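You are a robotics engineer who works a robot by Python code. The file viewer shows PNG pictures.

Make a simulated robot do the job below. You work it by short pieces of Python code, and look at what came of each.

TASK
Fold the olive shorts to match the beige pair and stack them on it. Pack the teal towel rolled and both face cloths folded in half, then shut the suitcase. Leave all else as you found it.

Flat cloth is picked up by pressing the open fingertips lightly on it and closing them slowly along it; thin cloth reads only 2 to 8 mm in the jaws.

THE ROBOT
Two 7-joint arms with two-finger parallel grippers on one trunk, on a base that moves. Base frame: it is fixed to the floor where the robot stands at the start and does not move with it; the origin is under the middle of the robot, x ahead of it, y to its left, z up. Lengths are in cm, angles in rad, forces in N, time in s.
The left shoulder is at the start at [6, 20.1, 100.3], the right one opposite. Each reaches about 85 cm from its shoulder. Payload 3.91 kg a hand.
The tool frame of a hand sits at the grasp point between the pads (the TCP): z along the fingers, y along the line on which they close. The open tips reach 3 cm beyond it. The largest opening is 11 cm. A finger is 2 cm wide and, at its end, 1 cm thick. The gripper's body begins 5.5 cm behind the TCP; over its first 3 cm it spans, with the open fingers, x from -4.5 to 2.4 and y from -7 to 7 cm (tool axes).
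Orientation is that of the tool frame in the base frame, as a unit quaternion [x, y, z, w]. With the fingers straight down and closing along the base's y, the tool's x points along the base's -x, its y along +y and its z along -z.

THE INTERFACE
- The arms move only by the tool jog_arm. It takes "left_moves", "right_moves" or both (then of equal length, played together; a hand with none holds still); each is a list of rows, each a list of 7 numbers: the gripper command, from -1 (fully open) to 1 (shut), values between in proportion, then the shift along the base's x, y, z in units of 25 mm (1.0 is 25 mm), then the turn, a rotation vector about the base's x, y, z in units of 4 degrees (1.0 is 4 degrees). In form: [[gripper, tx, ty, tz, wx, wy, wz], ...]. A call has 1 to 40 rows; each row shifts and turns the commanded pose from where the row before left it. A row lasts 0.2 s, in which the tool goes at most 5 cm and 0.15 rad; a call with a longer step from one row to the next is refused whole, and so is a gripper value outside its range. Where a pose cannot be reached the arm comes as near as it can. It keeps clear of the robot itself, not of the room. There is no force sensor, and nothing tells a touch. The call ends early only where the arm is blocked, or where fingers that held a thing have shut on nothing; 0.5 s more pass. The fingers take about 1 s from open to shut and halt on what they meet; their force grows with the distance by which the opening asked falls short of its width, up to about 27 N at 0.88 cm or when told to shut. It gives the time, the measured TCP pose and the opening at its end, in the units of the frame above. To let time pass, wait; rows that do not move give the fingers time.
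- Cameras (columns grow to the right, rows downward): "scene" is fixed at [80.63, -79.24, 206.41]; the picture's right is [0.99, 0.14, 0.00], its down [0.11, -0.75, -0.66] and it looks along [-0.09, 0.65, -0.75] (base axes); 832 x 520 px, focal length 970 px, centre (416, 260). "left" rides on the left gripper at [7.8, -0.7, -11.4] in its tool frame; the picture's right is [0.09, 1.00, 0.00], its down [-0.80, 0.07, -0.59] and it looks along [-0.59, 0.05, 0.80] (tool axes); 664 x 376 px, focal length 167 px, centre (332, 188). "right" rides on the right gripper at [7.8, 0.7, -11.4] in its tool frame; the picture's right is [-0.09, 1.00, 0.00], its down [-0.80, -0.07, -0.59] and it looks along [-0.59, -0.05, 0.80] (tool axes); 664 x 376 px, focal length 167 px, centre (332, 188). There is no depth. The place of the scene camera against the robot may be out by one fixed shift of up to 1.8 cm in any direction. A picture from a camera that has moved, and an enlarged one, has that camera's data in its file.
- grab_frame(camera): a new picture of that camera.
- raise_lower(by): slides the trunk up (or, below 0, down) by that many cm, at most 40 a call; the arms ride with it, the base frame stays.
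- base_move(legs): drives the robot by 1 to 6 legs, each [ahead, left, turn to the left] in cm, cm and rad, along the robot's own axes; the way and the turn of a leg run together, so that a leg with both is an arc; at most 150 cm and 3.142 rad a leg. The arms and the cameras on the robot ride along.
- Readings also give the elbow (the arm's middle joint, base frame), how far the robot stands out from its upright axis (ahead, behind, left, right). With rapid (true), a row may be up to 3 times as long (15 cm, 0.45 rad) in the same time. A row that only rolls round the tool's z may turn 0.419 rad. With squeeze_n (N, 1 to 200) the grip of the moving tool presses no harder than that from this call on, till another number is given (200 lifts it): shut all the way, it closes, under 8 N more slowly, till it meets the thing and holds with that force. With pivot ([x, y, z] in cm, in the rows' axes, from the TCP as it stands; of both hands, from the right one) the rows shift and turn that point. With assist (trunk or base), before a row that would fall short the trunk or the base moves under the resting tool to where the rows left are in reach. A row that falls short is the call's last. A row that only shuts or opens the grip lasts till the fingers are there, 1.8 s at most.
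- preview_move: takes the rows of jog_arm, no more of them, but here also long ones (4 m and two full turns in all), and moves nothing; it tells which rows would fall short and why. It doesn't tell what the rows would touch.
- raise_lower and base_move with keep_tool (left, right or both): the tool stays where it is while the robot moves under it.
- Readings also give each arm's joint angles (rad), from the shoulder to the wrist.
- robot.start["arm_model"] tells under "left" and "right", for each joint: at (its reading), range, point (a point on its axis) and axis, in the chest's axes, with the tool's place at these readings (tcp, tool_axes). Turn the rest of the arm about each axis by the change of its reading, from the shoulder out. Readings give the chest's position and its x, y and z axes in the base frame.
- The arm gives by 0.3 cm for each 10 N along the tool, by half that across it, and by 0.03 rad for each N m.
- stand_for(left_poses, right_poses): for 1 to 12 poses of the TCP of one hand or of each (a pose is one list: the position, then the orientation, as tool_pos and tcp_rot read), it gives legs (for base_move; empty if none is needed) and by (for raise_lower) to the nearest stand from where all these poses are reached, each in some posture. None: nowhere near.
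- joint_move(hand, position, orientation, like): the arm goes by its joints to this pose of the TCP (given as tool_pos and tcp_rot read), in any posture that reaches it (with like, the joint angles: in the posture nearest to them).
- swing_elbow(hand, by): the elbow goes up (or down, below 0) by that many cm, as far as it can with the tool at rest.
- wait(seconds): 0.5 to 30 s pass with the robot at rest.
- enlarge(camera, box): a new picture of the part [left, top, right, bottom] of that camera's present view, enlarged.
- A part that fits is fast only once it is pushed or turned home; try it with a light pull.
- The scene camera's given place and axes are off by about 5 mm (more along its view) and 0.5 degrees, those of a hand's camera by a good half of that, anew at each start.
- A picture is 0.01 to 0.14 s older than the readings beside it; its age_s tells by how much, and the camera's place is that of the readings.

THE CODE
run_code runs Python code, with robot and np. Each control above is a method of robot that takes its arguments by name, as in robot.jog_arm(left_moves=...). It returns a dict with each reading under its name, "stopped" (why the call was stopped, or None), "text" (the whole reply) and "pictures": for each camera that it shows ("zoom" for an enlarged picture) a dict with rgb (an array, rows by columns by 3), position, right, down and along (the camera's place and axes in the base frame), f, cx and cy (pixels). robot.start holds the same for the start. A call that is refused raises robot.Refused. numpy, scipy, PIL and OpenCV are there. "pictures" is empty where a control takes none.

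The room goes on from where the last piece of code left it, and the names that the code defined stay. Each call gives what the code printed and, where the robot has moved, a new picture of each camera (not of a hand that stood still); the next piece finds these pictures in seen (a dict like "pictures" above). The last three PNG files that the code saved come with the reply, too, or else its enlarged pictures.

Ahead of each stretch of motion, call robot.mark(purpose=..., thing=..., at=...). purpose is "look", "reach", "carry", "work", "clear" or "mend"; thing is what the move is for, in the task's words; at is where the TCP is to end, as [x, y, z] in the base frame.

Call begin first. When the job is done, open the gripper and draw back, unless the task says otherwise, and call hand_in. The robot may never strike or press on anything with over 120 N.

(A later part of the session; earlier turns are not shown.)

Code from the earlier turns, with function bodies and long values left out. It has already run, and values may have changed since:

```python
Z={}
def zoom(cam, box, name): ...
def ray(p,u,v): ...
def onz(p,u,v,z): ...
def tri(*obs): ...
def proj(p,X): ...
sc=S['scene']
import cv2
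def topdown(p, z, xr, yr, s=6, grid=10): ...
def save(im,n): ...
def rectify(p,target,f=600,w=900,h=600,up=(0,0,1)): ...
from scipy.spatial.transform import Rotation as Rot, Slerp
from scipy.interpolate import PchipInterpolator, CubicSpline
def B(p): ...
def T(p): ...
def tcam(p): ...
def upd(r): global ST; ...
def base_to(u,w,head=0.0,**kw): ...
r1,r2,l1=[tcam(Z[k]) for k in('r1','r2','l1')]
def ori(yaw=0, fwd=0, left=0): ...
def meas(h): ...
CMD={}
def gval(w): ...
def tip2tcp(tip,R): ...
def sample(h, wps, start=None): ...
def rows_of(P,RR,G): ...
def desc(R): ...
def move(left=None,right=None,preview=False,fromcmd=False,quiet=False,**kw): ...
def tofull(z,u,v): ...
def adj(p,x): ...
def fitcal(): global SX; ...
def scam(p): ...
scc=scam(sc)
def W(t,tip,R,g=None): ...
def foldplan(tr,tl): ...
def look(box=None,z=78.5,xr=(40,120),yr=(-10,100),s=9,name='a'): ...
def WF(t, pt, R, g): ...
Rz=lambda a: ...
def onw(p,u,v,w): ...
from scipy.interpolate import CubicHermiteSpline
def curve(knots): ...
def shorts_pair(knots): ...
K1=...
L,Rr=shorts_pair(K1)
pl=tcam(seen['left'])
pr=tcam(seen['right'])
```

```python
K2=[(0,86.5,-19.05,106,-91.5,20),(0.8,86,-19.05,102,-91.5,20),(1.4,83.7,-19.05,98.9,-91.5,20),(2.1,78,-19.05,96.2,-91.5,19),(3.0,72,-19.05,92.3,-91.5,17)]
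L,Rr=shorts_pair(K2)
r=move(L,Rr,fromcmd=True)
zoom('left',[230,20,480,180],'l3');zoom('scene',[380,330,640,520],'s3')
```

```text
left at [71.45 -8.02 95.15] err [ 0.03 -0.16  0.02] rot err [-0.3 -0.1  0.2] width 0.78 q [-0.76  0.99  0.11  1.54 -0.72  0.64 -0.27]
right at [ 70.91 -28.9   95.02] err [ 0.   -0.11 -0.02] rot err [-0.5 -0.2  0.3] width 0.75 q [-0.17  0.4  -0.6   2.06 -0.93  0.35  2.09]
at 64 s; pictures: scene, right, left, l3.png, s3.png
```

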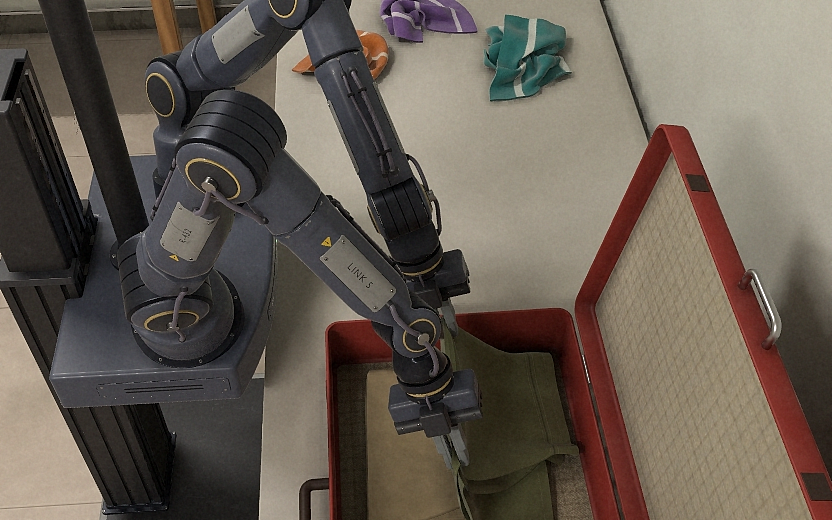

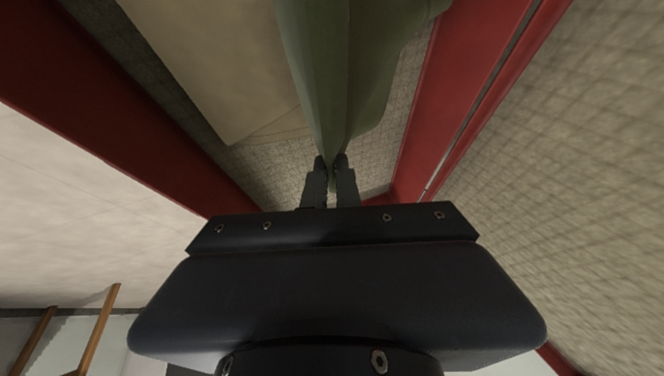

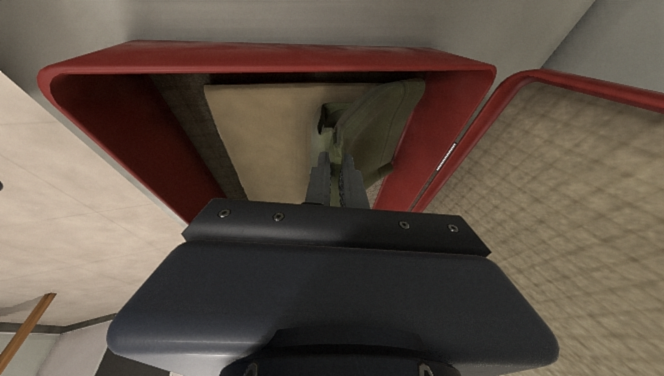

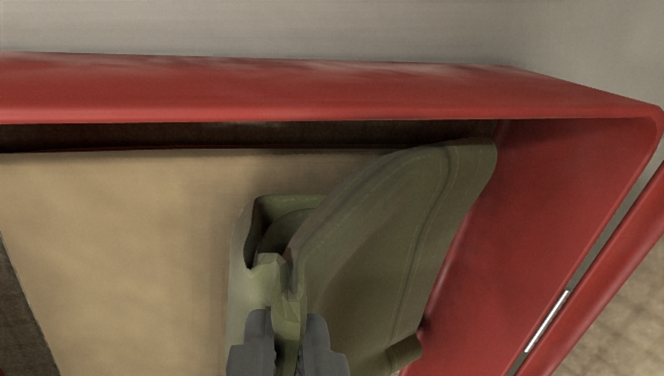

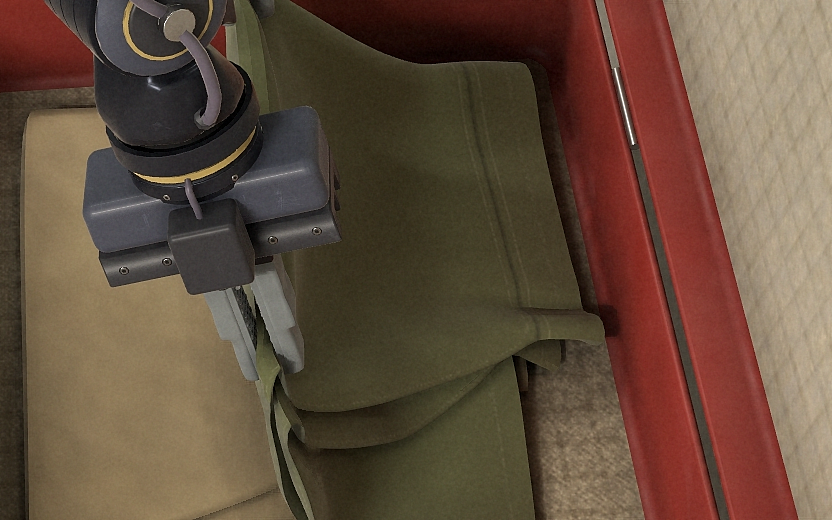

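```python
K3=[(0,72,-19.05,92.3,-91.5,17),(0.9,67.3,-19.05,89.2,-91.5,14),(1.7,64.2,-19.05,84.6,-91.5,9),(2.6,63.0,-19.05,81.0,-91.5,6)]
L,Rr=shorts_pair(K3)
move(L,Rr,preview=True)
r=move(L,Rr,fromcmd=True)
zoom('left',[230,20,480,180],'l3');zoom('scene',[330,330,640,520],'s3')
save(topdown(scam(Z['s3']),80.3,(45,100),(-40,10),14,5),'a')
```

```text
rows 13 max step 1.57 0.025
every row is in reach
left at [63.01 -8.09 84.33] err [ 0.02 -0.21  0.39] rot err [-0.5 -0.6  0.2] width 0.78 q [-0.78  1.18  0.12  1.66 -0.72  0.46 -0.12]
right at [ 62.34 -28.82  84.4 ] err [-0.11 -0.01  0.55] rot err [-0.2 -0.6 -0.1] width 0.85 q [-0.24  0.81 -0.9   2.21 -1.13 -0.05  2.38]
at 68 s; pictures: scene, right, left, l3.png, s3.png, a.png
```

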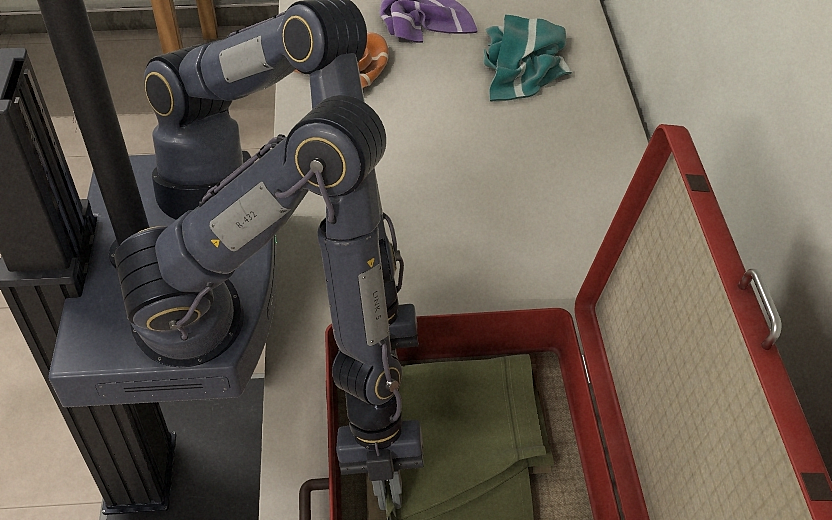

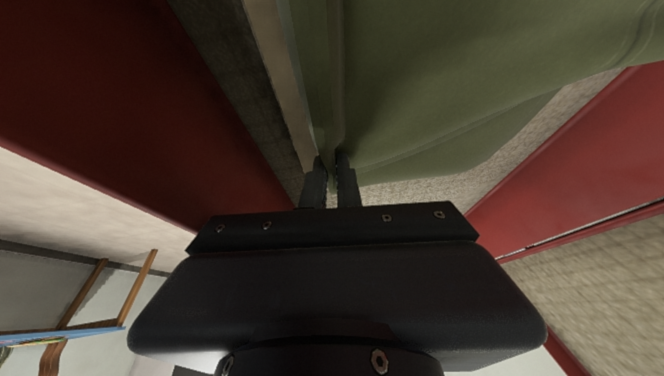

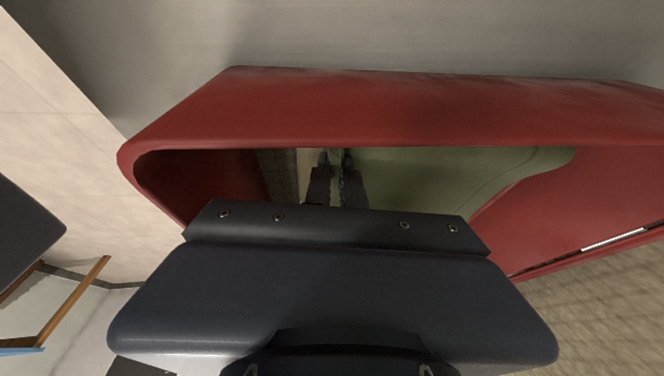

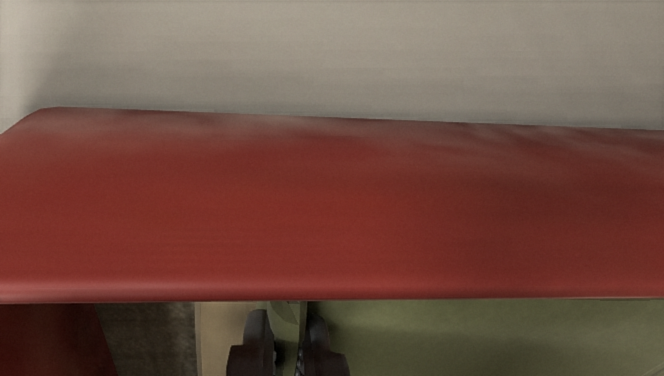

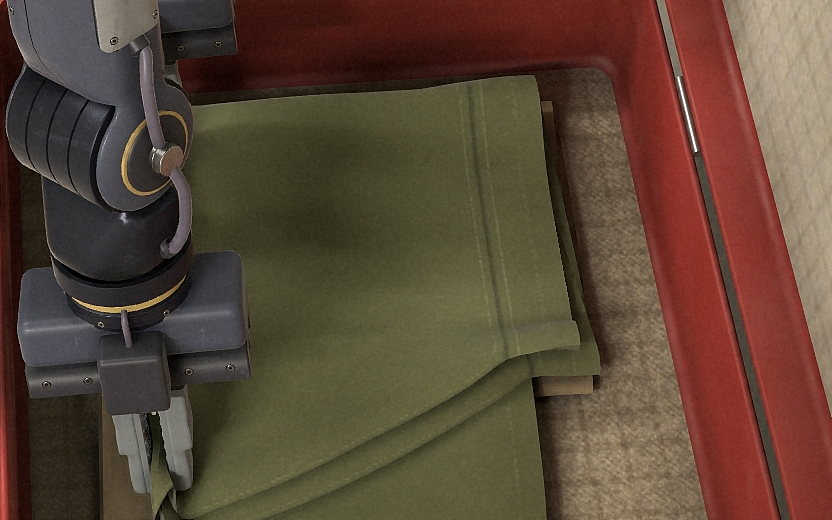

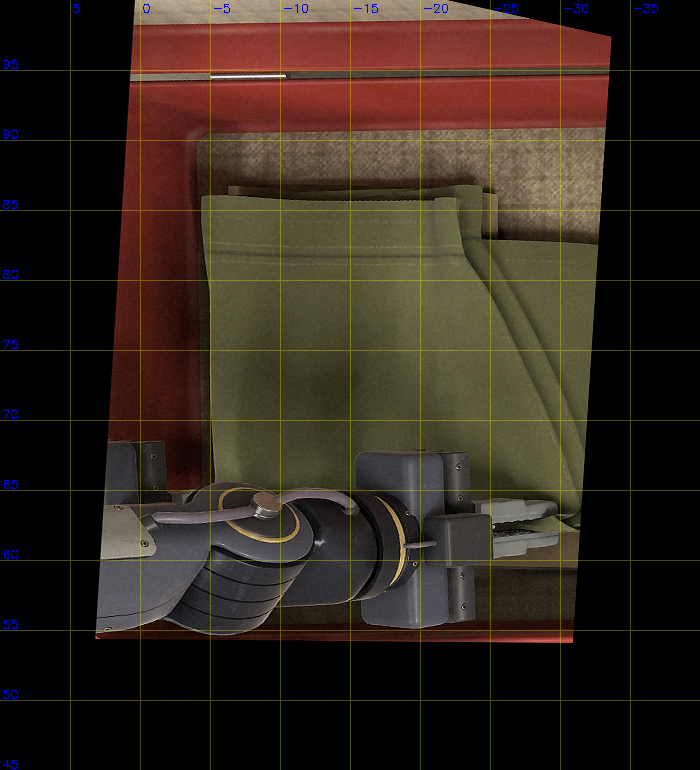

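```python
robot.mark(purpose='clear',thing='olive shorts',at=B([63,-19,100]).tolist())
pL,QL=CMD['left'];pR,QR=CMD['right']
L=[(0.4,pL+[0,0,0.9],None,0),(1.2,pL+[-0.4,0,1.6],None,5.5),(1.8,pL+[-1,0,5],None,6),(2.8,pL+[-1,1,16],None,6)]
Rr=[(0.4,pR+[0,0,0.9],None,0),(1.2,pR+[-0.4,0,1.6],None,5.5),(1.8,pR+[-1,0,5],None,6),(2.8,pR+[-1,0,16],None,6)]
r=move(L,Rr,fromcmd=True)
zoom('left',[230,20,520,200],'l3');zoom('right',[230,0,520,200],'r3');zoom('scene',[330,330,640,520],'s3')
```

```text
left at [ 62.    -7.09 100.04] err [ 0.02 -0.22  0.1 ] rot err [0.  0.  0.1] width 5.84 q [-0.74  0.84  0.3   1.67 -0.56  0.83 -0.26]
right at [ 61.37 -28.84  99.84] err [-0.07 -0.03 -0.01] rot err [-0.1  0.2 -0.1] width 5.98 q [-0.2   0.08 -0.55  2.19 -0.85  0.74  1.87]
at 73 s; pictures: scene, right, left, l3.png, r3.png, s3.png
```

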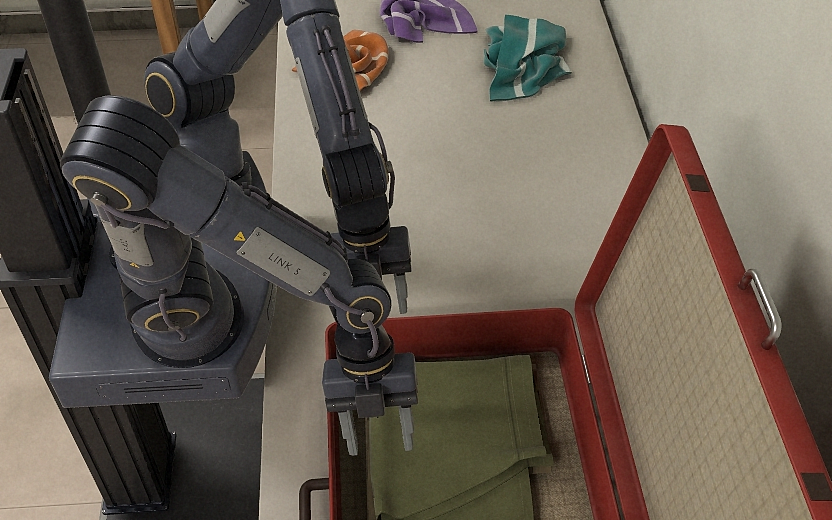

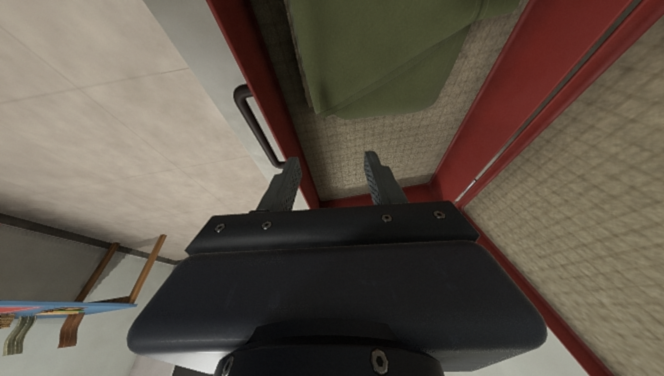

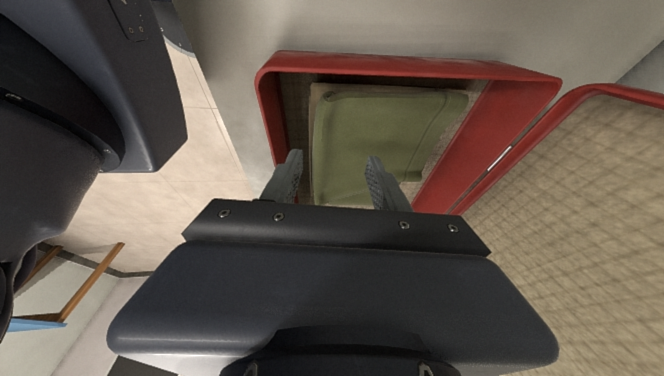

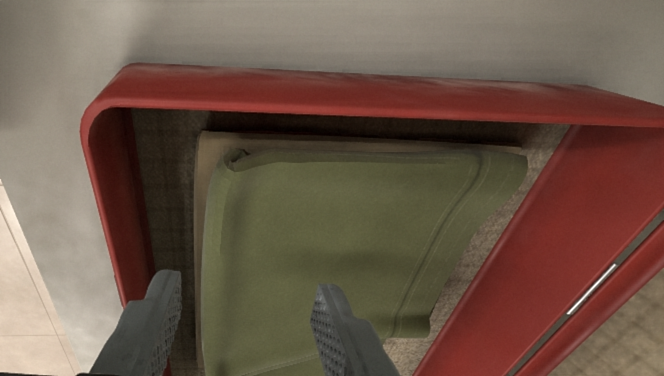

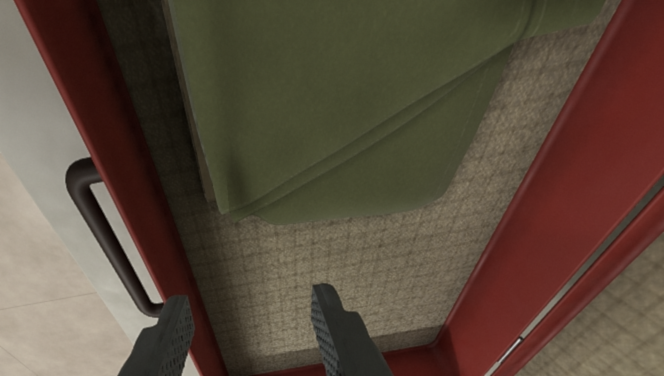

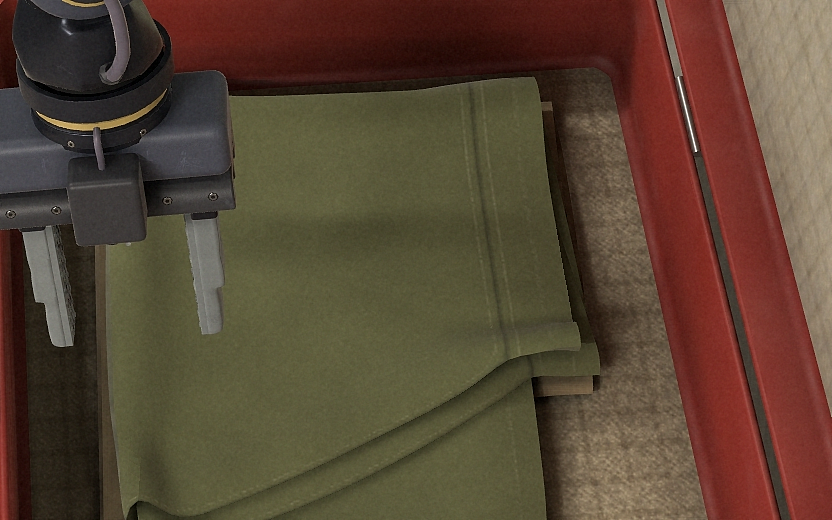

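```python
sT=scam(zoom('scene',[470,0,600,110],'sT'))
print('A',tri((sT,203,474),(r2,509,303)),onz(sT,203,474,78.5))
print('B',tri((sT,275,69),(r2,656,306)),[onz(sT,275,69,z) for z in (79,82,85)])
robot.mark(purpose='reach',thing='teal towel',at=B([90,72,82]).tolist())
r=base_to(26,48)
```

```text
A (array([87.85, 62.39, 77.66]), [0.2, 0.2]) [87.6  61.06 78.5 ]
B (array([ 96.73, 101.54,  69.91]), [1.05, 1.05]) [array([94.48, 90.2 , 79.  ]), array([93.69, 85.85, 82.  ]), array([92.89, 81.5 , 85.  ])]
base [25.95 48.62] 0.005 stopped None
at 75 s; pictures: scene, right, left, sT.png
```

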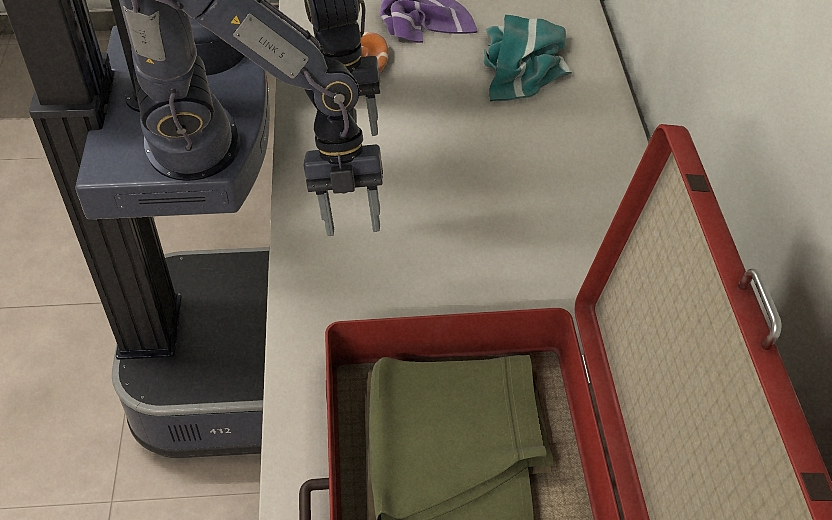

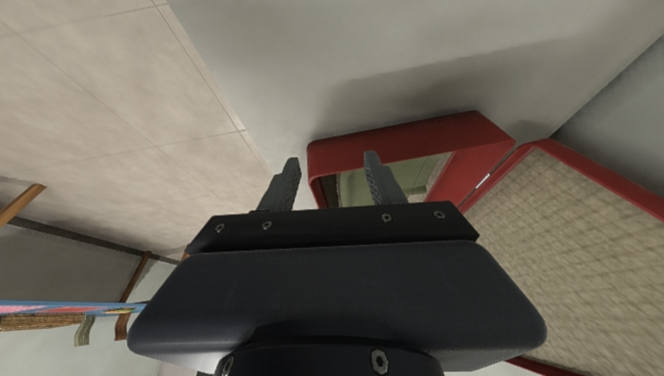

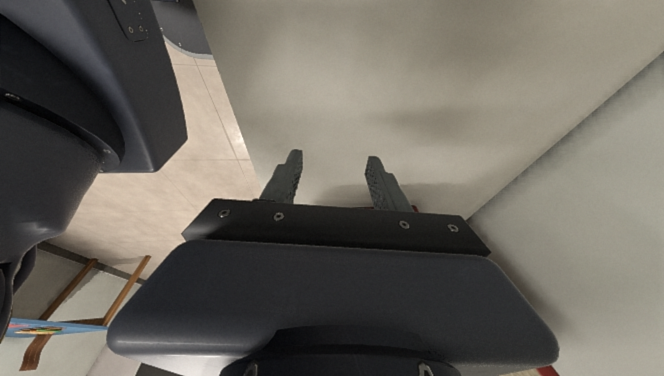

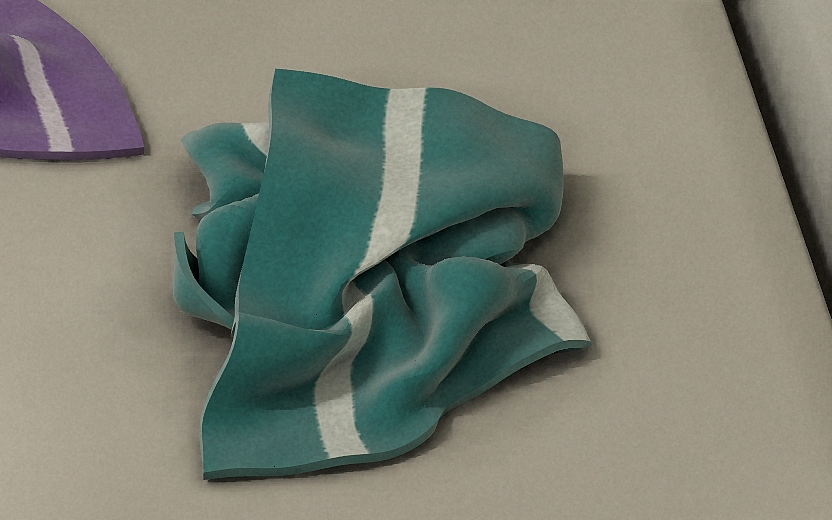

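```python
L=[W(2.0,[76,64,98],ori(-90,18),6),W(3.8,[88,86,92],ori(-90,28),6)]
Rr=[W(2.0,[74,38,97],ori(-90,18),6),W(3.8,[87,62,88],ori(-90,25),5)]
move(L,Rr,preview=True)
r=move(L,Rr)
zoom('left',[200,20,500,200],'l3');zoom('right',[200,0,500,200],'r3')
```

```text
rows 19 max step 4.84 0.051
every row is in reach
left at [86.62 86.23 94.62] err [ 0.03  0.23 -0.03] rot err [ 0.1  0.3 -0.2] width 5.84 q [ 0.46  0.69  0.21  1.47 -0.6   0.48 -1.53]
right at [85.73 62.13 90.74] err [-0.    0.13  0.02] rot err [-0.3  0.1  0. ] width 5.09 q [-0.72  1.28 -0.22  1.06 -0.5   0.72  2.53]
at 80 s; pictures: scene, right, left, l3.png, r3.png
```

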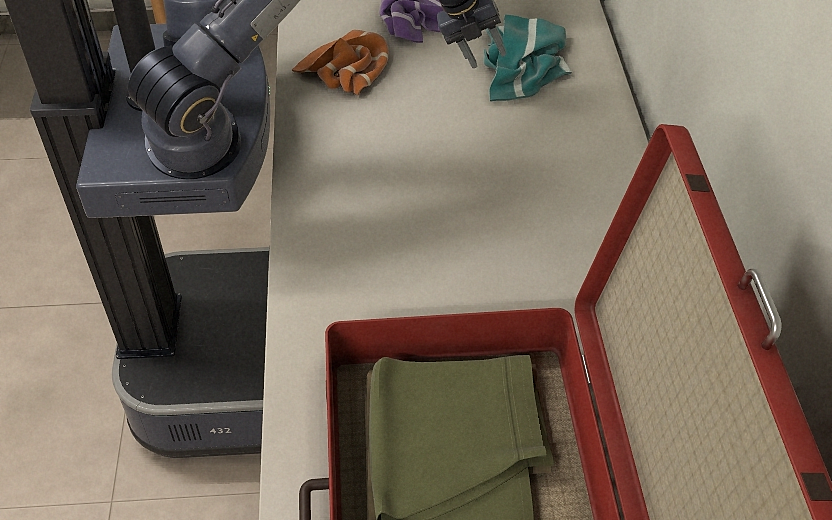

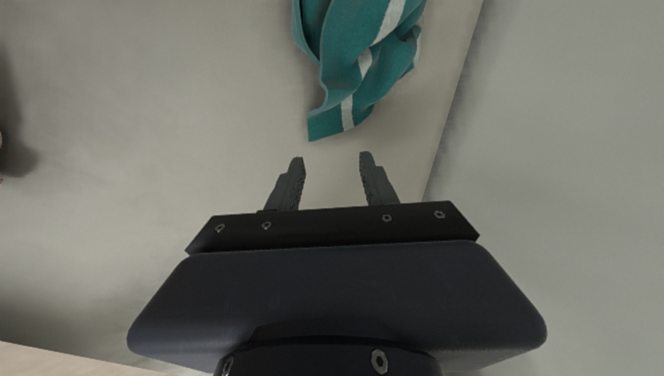

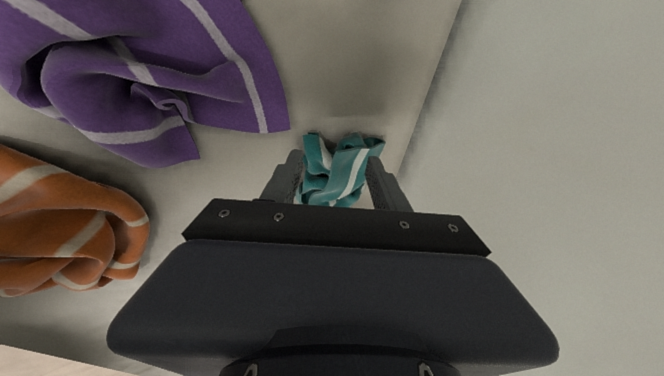

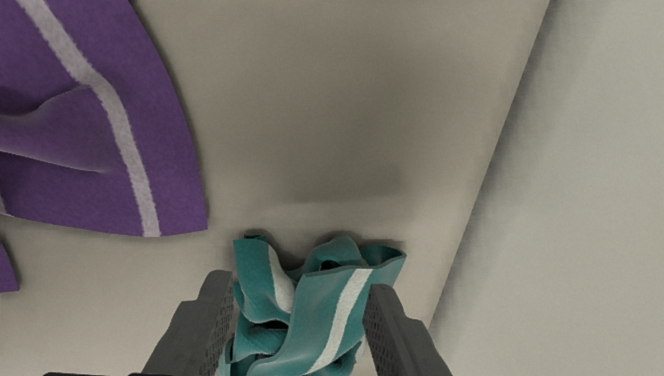

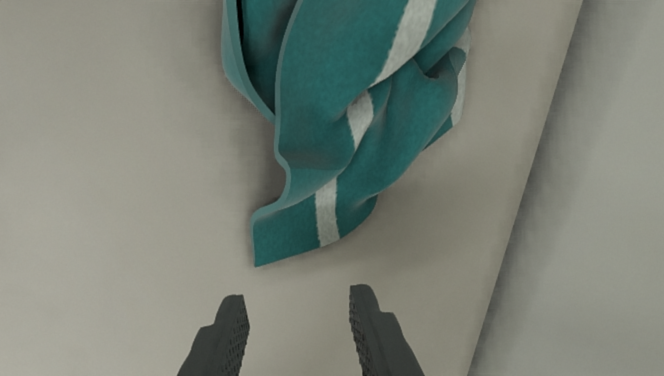

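```python
l3=tcam(zoom('left',[290,120,400,210],'l3'));r3=tcam(zoom('right',[270,0,440,160],'r3'))
pl=tcam(seen['left']);pr=tcam(seen['right'])
# enlarged copies for viewing
for n in('l3','r3'):
    save(cv2.resize(Z[n]['rgb'],None,fx=1.6,fy=1.6,interpolation=cv2.INTER_CUBIC),n+'b')
```

```text
at 80 s; pictures: r3.png, l3b.png, r3b.png
```

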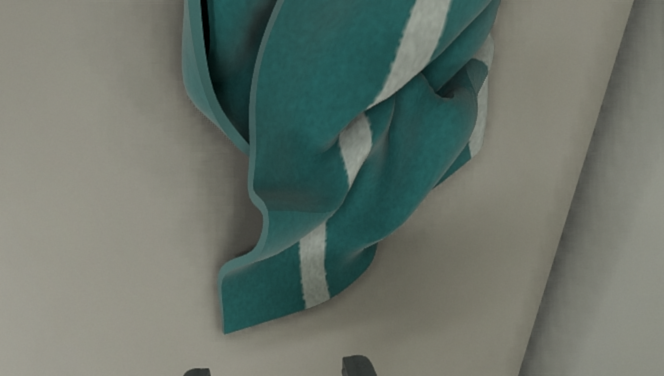

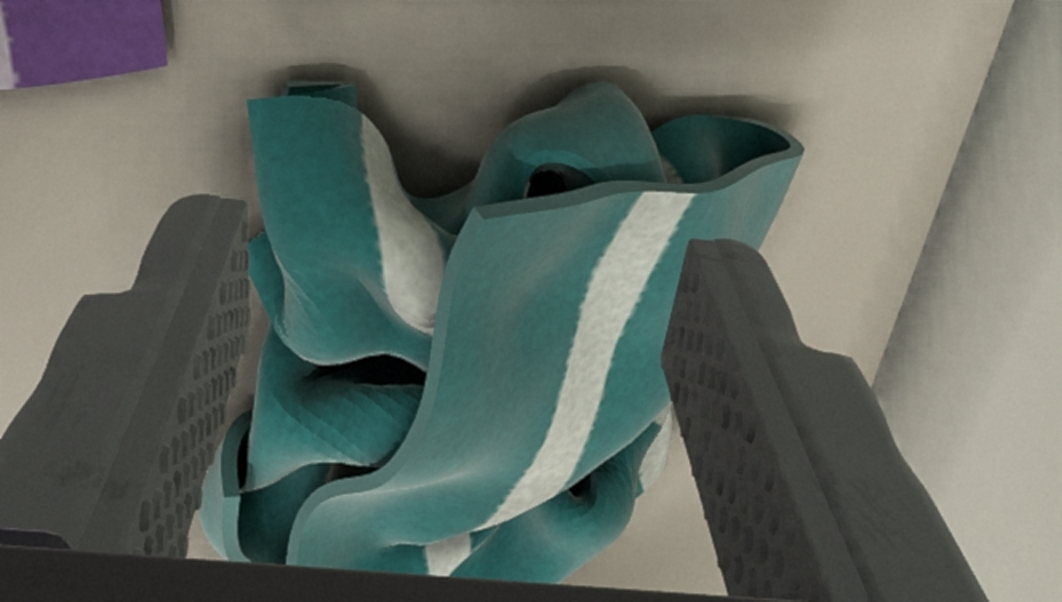

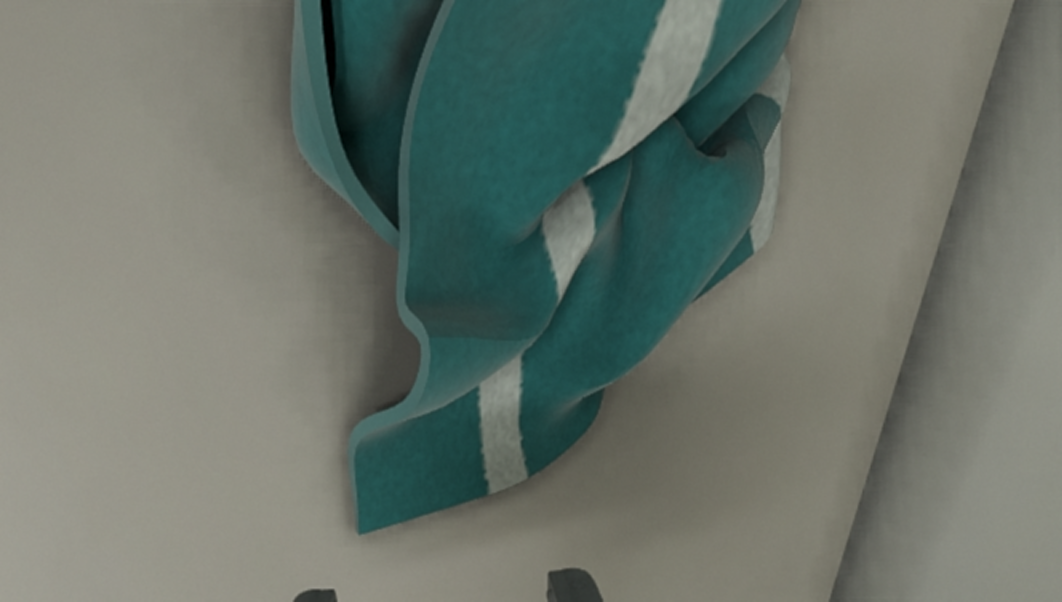

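```python
k=1/1.6
print('B',tri((l3,481*k,219*k),(sT,275,69)))
print('B stripe in',tri((l3,643*k,191*k),(sT,390,89)),'out',tri((l3,698*k,193*k),(sT,426,88)))
print('A',tri((r3,361*k,533*k),(sT,204,472)))
print('A stripe',tri((r3,489*k,492*k),(sT,329,458)),tri((r3,526*k,477*k),(sT,369,453)))
print('edge pt',tri((r3,357*k,440*k),(sT,205,415)),tri((r3,408*k,305*k),(sT,238,316)))
print('C',tri((l3,248*k,100*k),(sT,182,134)))
print('D',tri((l3,225*k,495*k),(sT,175,233)))
print('purple',tri((l3,166*k,64*k),(sT,145,149)))
```

```text
B (array([93.33, 83.26, 83.86]), [0.14, 0.14])
B stripe in (array([98.71, 82.87, 82.9 ]), [0.19, 0.19]) out (array([100.37,  82.67,  83.08]), [0.24, 0.24])
A (array([87.7 , 61.27, 78.44]), [0.03, 0.03])
A stripe (array([93.22, 61.71, 78.6 ]), [0.02, 0.02]) (array([94.99, 61.95, 78.59]), [0.01, 0.01])
edge pt (array([88.08, 64.68, 78.82]), [0.03, 0.03]) (array([89.74, 68.59, 81.06]), [0.16, 0.16])
C (array([89.44, 84.82, 79.32]), [0.06, 0.06])
D (array([87.87, 74.71, 81.2 ]), [0.09, 0.09])
purple (array([87.84, 85.41, 78.14]), [0.08, 0.08])
at 80 s; pictures: none, as the robot has not moved
```

```python
def epi(pa,uv,pb,poly):
    best=None
    poly=np.array(poly,float)
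    for i in range(len(poly)-1):
        for s in np.linspace(0,1,40):
            q=poly[i]*(1-s)+poly[i+1]*s;X,e=tri((pa,*uv),(pb,*q))
            o,d=ray(pa,*uv);ee=np.linalg.norm(np.cross(X-o,d))
            if best is None or ee<best[0]:best=(ee,X,q)
    return best
for uv in((458,262),(440,310),(428,390)): print(epi(l3,np.array(uv)*k,sT,[(275,69),(264,165),(252,235),(238,316)]))
QA=Rot.from_euler('y',-4.5,degrees=True)*ori(-90,0,25)
print(desc(QA))
L=[W(1.4,[87.5,82,86],ori(-90,55),3.8),W(2.2,[90.5,81.3,83.9],ori(-90,62),3.8),W(3.2,[96.0,81.3,83.3],ori(-90,62),3.8)]
Rr=[W(2.0,[89.7,63.0,82],QA,4.8),W(3.2,[89.7,63.4,78.3],QA,4.8)]
move(L,Rr,preview=True)
```

```text
(np.float64(0.009716256625237707), array([93.01, 82.22, 83.85]), array([273.59,  81.31]))
(np.float64(0.015229103268500214), array([92.75, 80.85, 83.62]), array([271.05, 103.46]))
(np.float64(0.0044446491138015005), array([92.37, 78.89, 84.07]), array([269.08, 120.69]))
z[ 0.07  0.42 -0.9 ] y[1.   0.   0.08]
rows 16 max step 1.58 0.091
every row is in reach
at 80 s; pictures: scene
```

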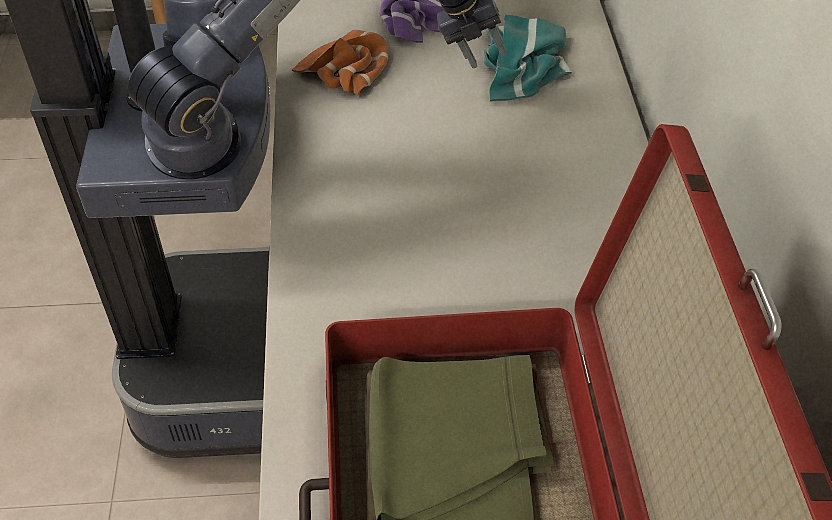

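```python
L[-1]=W(3.2,[95.7,81.3,83.25],ori(-90,62),3.8)
r=move(L,Rr)
zoom('left',[262,110,402,210],'l3');zoom('right',[262,100,402,200],'r3');zoom('scene',[440,0,600,110],'s3')
```

```text
left at [93.04 81.29 84.65] err [-0.02 -0.01 -0.01] rot err [-0.1 -0.2 -0.2] width 3.78 q [ 0.16  1.09 -0.32  1.52 -0.41 -0.65 -1.43]
right at [89.56 62.04 81.37] err [ 0.07 -0.09  0.36] rot err [ 0.1 -0.3 -0.4] width 4.77 q [-0.27  1.56  0.23  0.63 -0.22  0.86  1.94]
at 83 s; pictures: scene, right, left, l3.png, r3.png, s3.png
```

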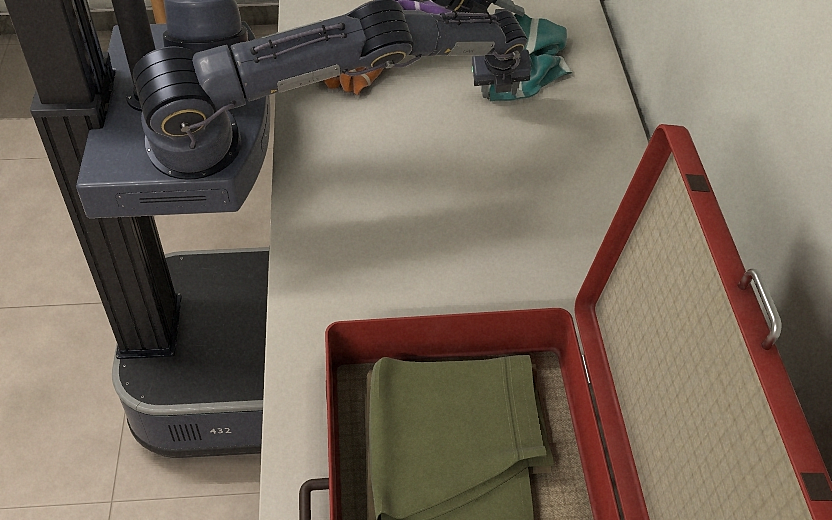

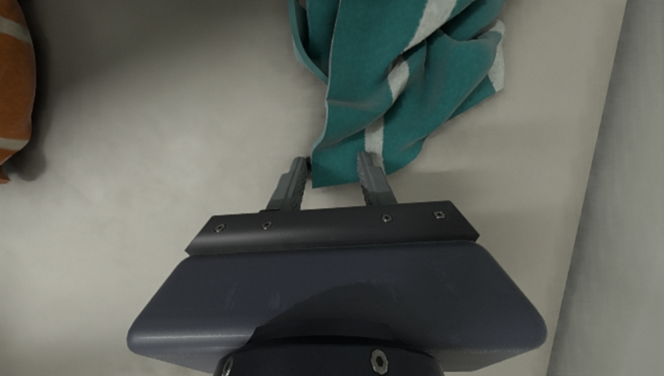

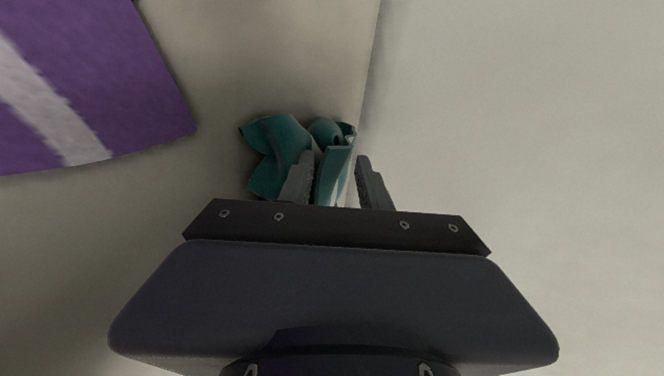

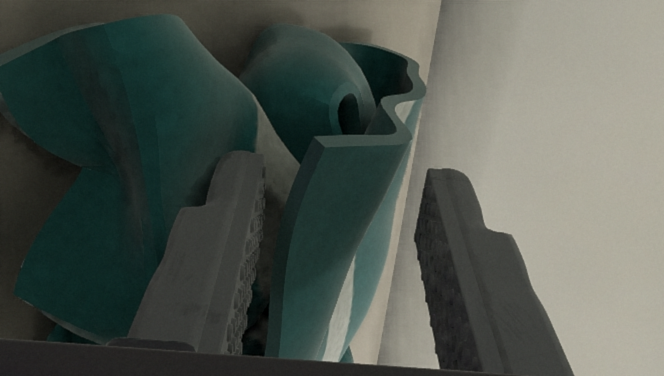

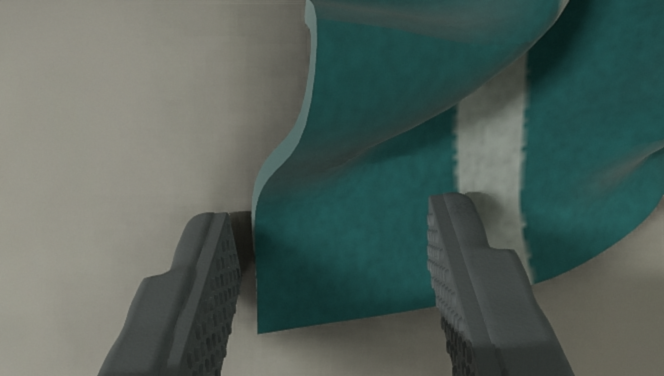

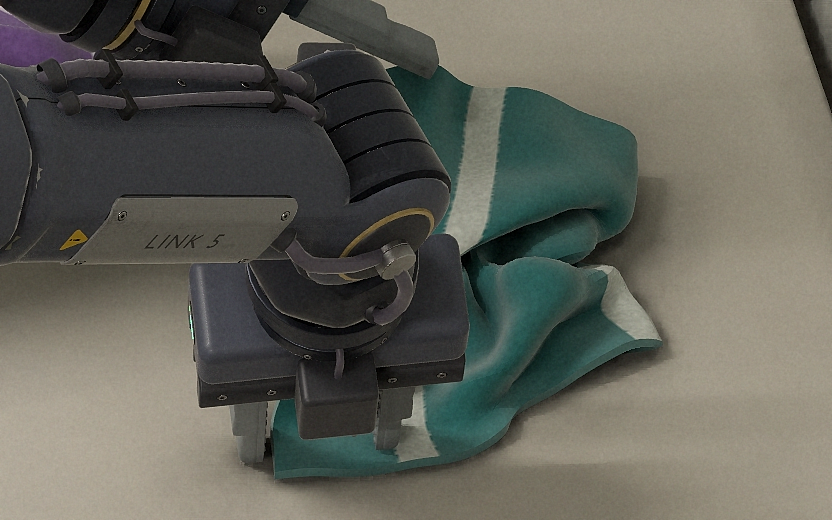

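```python
robot.mark(purpose='work',thing='teal towel',at=B([90.5,62,81.3]).tolist())
pR,QR=CMD['right']
r=move([(1.6,None,None,1.5),(1.8,None,None,0),(2.4,None,None,0)],[(1.6,pR+[0.9,0,0.1],None,1.5),(1.8,pR+[1.0,0,0.1],None,0),(2.4,None,None,0)],fromcmd=True)
zoom('left',[262,110,402,210],'l3');zoom('right',[262,100,402,200],'r3');zoom('scene',[440,0,600,110],'s3')
```

```text
left at [93.05 81.31 84.62] err [-0.    0.01 -0.04] rot err [-0.4 -0.2 -0.2] width 0.7 q [ 0.17  1.09 -0.32  1.52 -0.42 -0.65 -1.42]
right at [90.56 62.07 81.39] err [ 0.07 -0.06  0.28] rot err [ 0.1 -0.4 -0.4] width 0.77 q [-0.28  1.6   0.24  0.53 -0.22  0.91  1.93]
at 86 s; pictures: scene, right, left, l3.png, r3.png, s3.png
```

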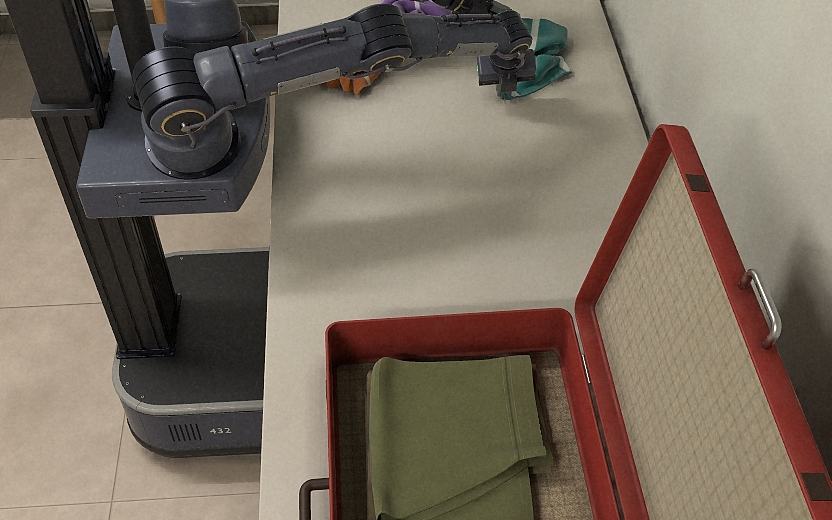

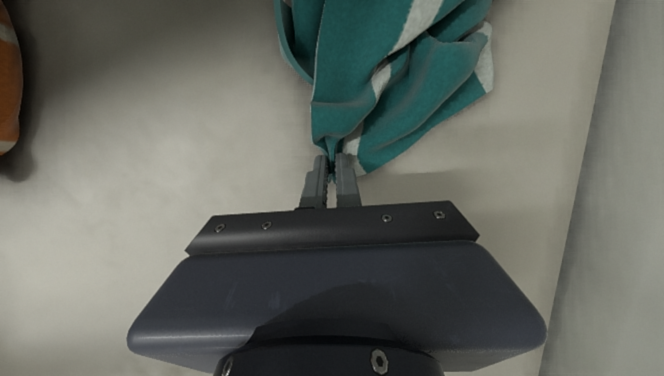

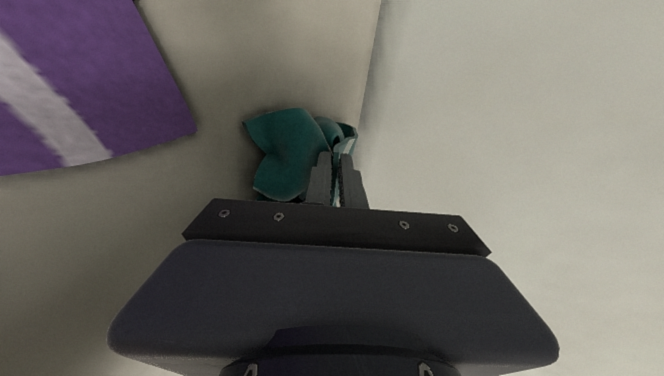

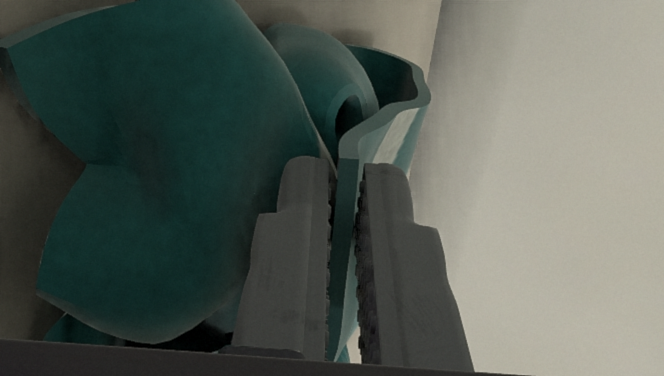

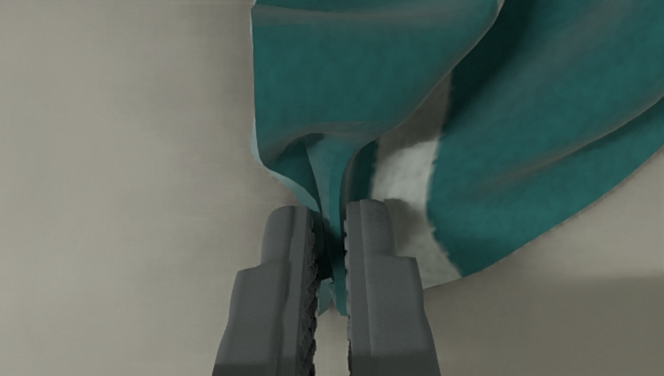

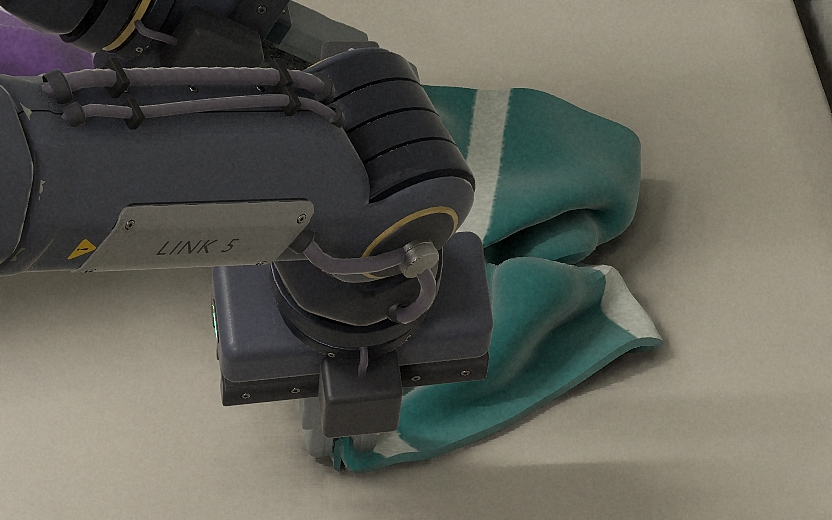

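```python
robot.mark(purpose='carry',thing='teal towel',at=B([72,38,135]).tolist())
Ry=lambda a: Rot.from_euler('y',-a,degrees=True)   # fingers forward by a
QR_=lambda a: Ry(a)*ori(-90,0,25)
QL_=lambda a: ori(-90,a)
L=[W(1.6,[92.5,79,99],QL_(55)),W(3.2,[88,66,118],QL_(55)),W(5.0,[73,49.5,133],QL_(55))]
Rr=[W(1.6,[90.5,58.7,97.5],QR_(30)),W(3.2,[88,45,118],QR_(50)),W(5.0,[73,28.5,133],QR_(55))]
move(L,Rr,preview=True)
r=move(L,Rr,fromcmd=True)
```

```text
rows 25 max step 3.99 0.072
every row is in reach
left at [ 70.54  49.58 134.69] err [-0.    0.08 -0.03] rot err [ 0.  -0.4 -0.1] width 0.45 q [-1.86  0.42 -1.26  1.53 -0.51  0.91 -0.79]
right at [ 70.83  27.25 134.57] err [0.06 0.01 0.01] rot err [-0.  0.  0.] width 0.74 q [ 0.24 -0.22  0.28  1.65  0.31  0.85  1.14]
at 93 s; pictures: scene, right, left
```

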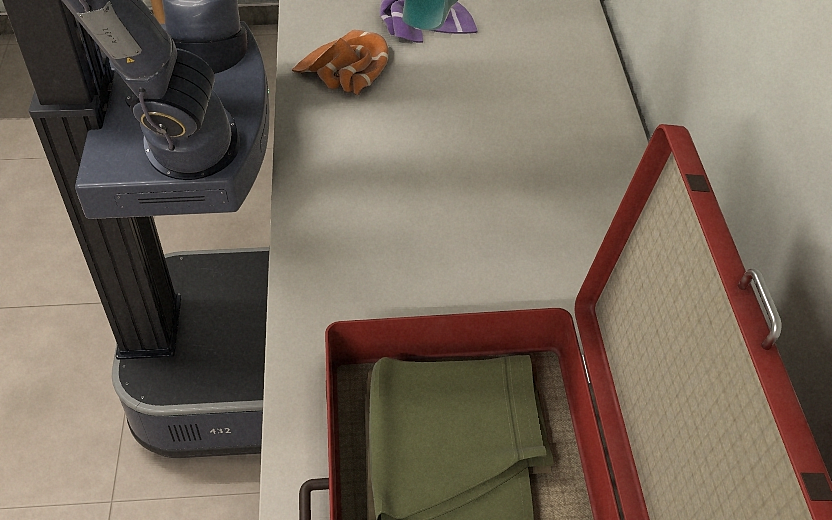

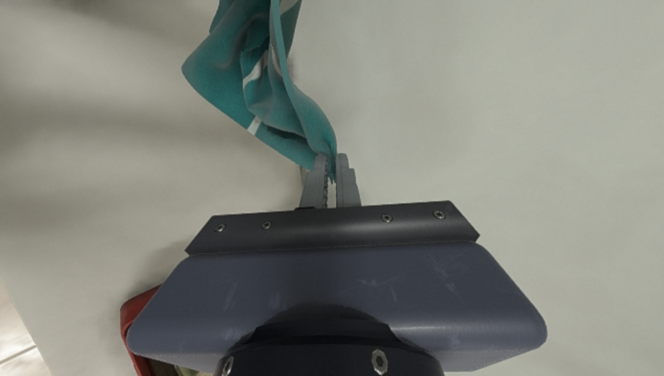

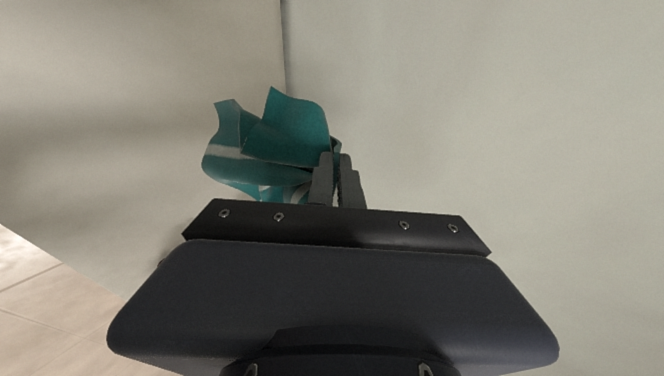

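```python
zoom('left',[180,70,380,220],'l3');zoom('right',[160,0,380,200],'r3');zoom('scene',[360,0,520,80],'s3')
for n in('l3','r3'):
    save(cv2.resize(Z[n]['rgb'],None,fx=1.6,fy=1.6,interpolation=cv2.INTER_CUBIC),n)
save(Z['s3']['rgb'],'s3')
print([onw(scc,428,28,w) for w in (28,38,48)])
```

```text
[array([ 71.65,  28.  , 120.  ]), array([ 72.53,  38.  , 112.95]), array([ 73.4 ,  48.  , 105.89])]
at 94 s; pictures: l3.png, r3.png, s3.png
```

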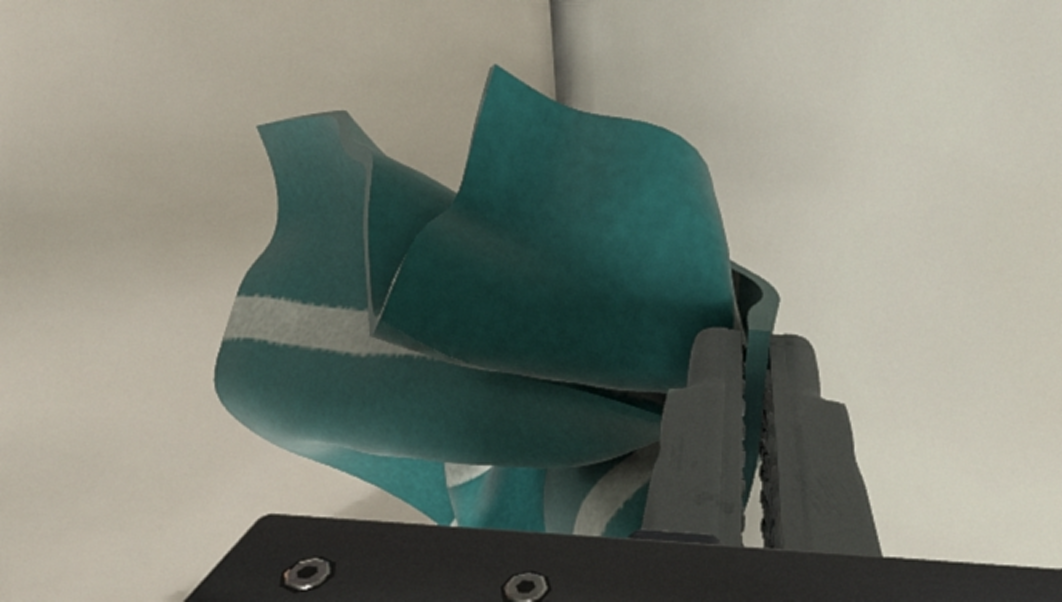

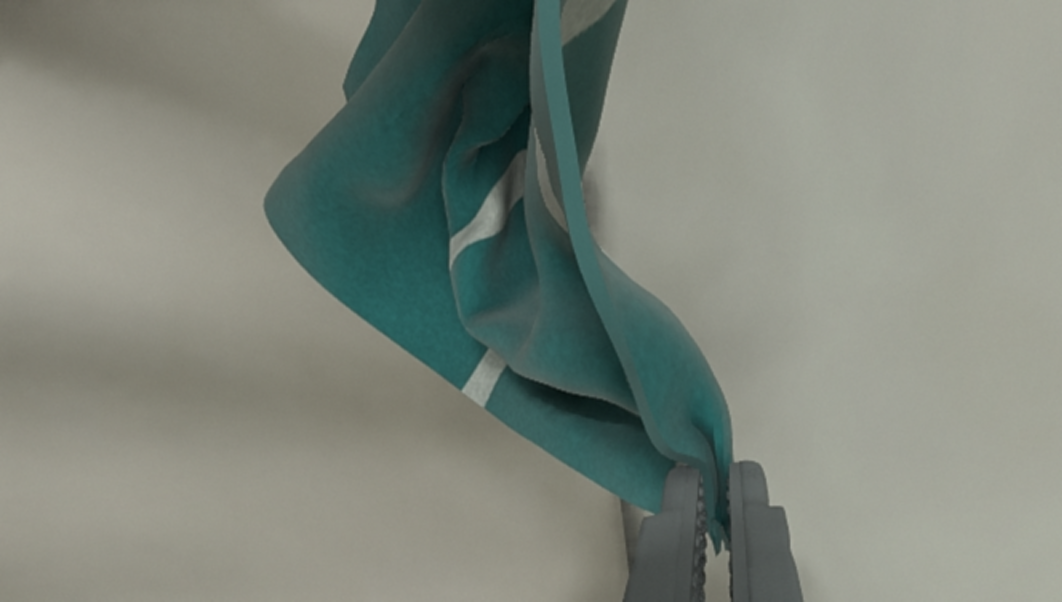

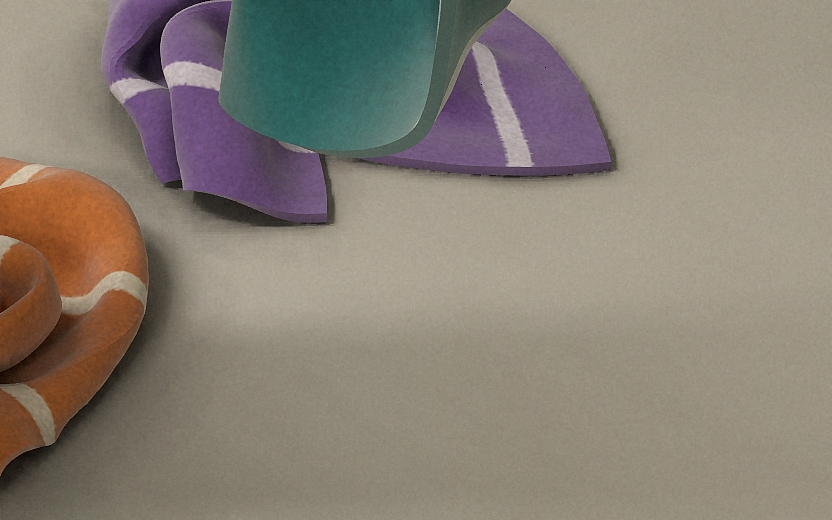

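```python
l3=tcam(Z['l3']);r3=tcam(Z['r3'])
zoom('left',[280,120,380,210],'l4')
save(cv2.resize(Z['l4']['rgb'],None,fx=1.6,fy=1.6,interpolation=cv2.INTER_CUBIC),'l4')
pl=tcam(seen['left']);pr=tcam(seen['right'])
save(rectify(l3,[70,45,120],f=700,up=(0,0,1))['rgb'],'a')
save(rectify(r3,[70,35,115],f=500,up=(0,0,1))['rgb'],'b')
print(pl['position'],pr['position'])
```

```text
[ 60.81  57.47 140.51] [ 60.03  29.55 142.91]
at 94 s; pictures: l4.png, a.png, b.png
```

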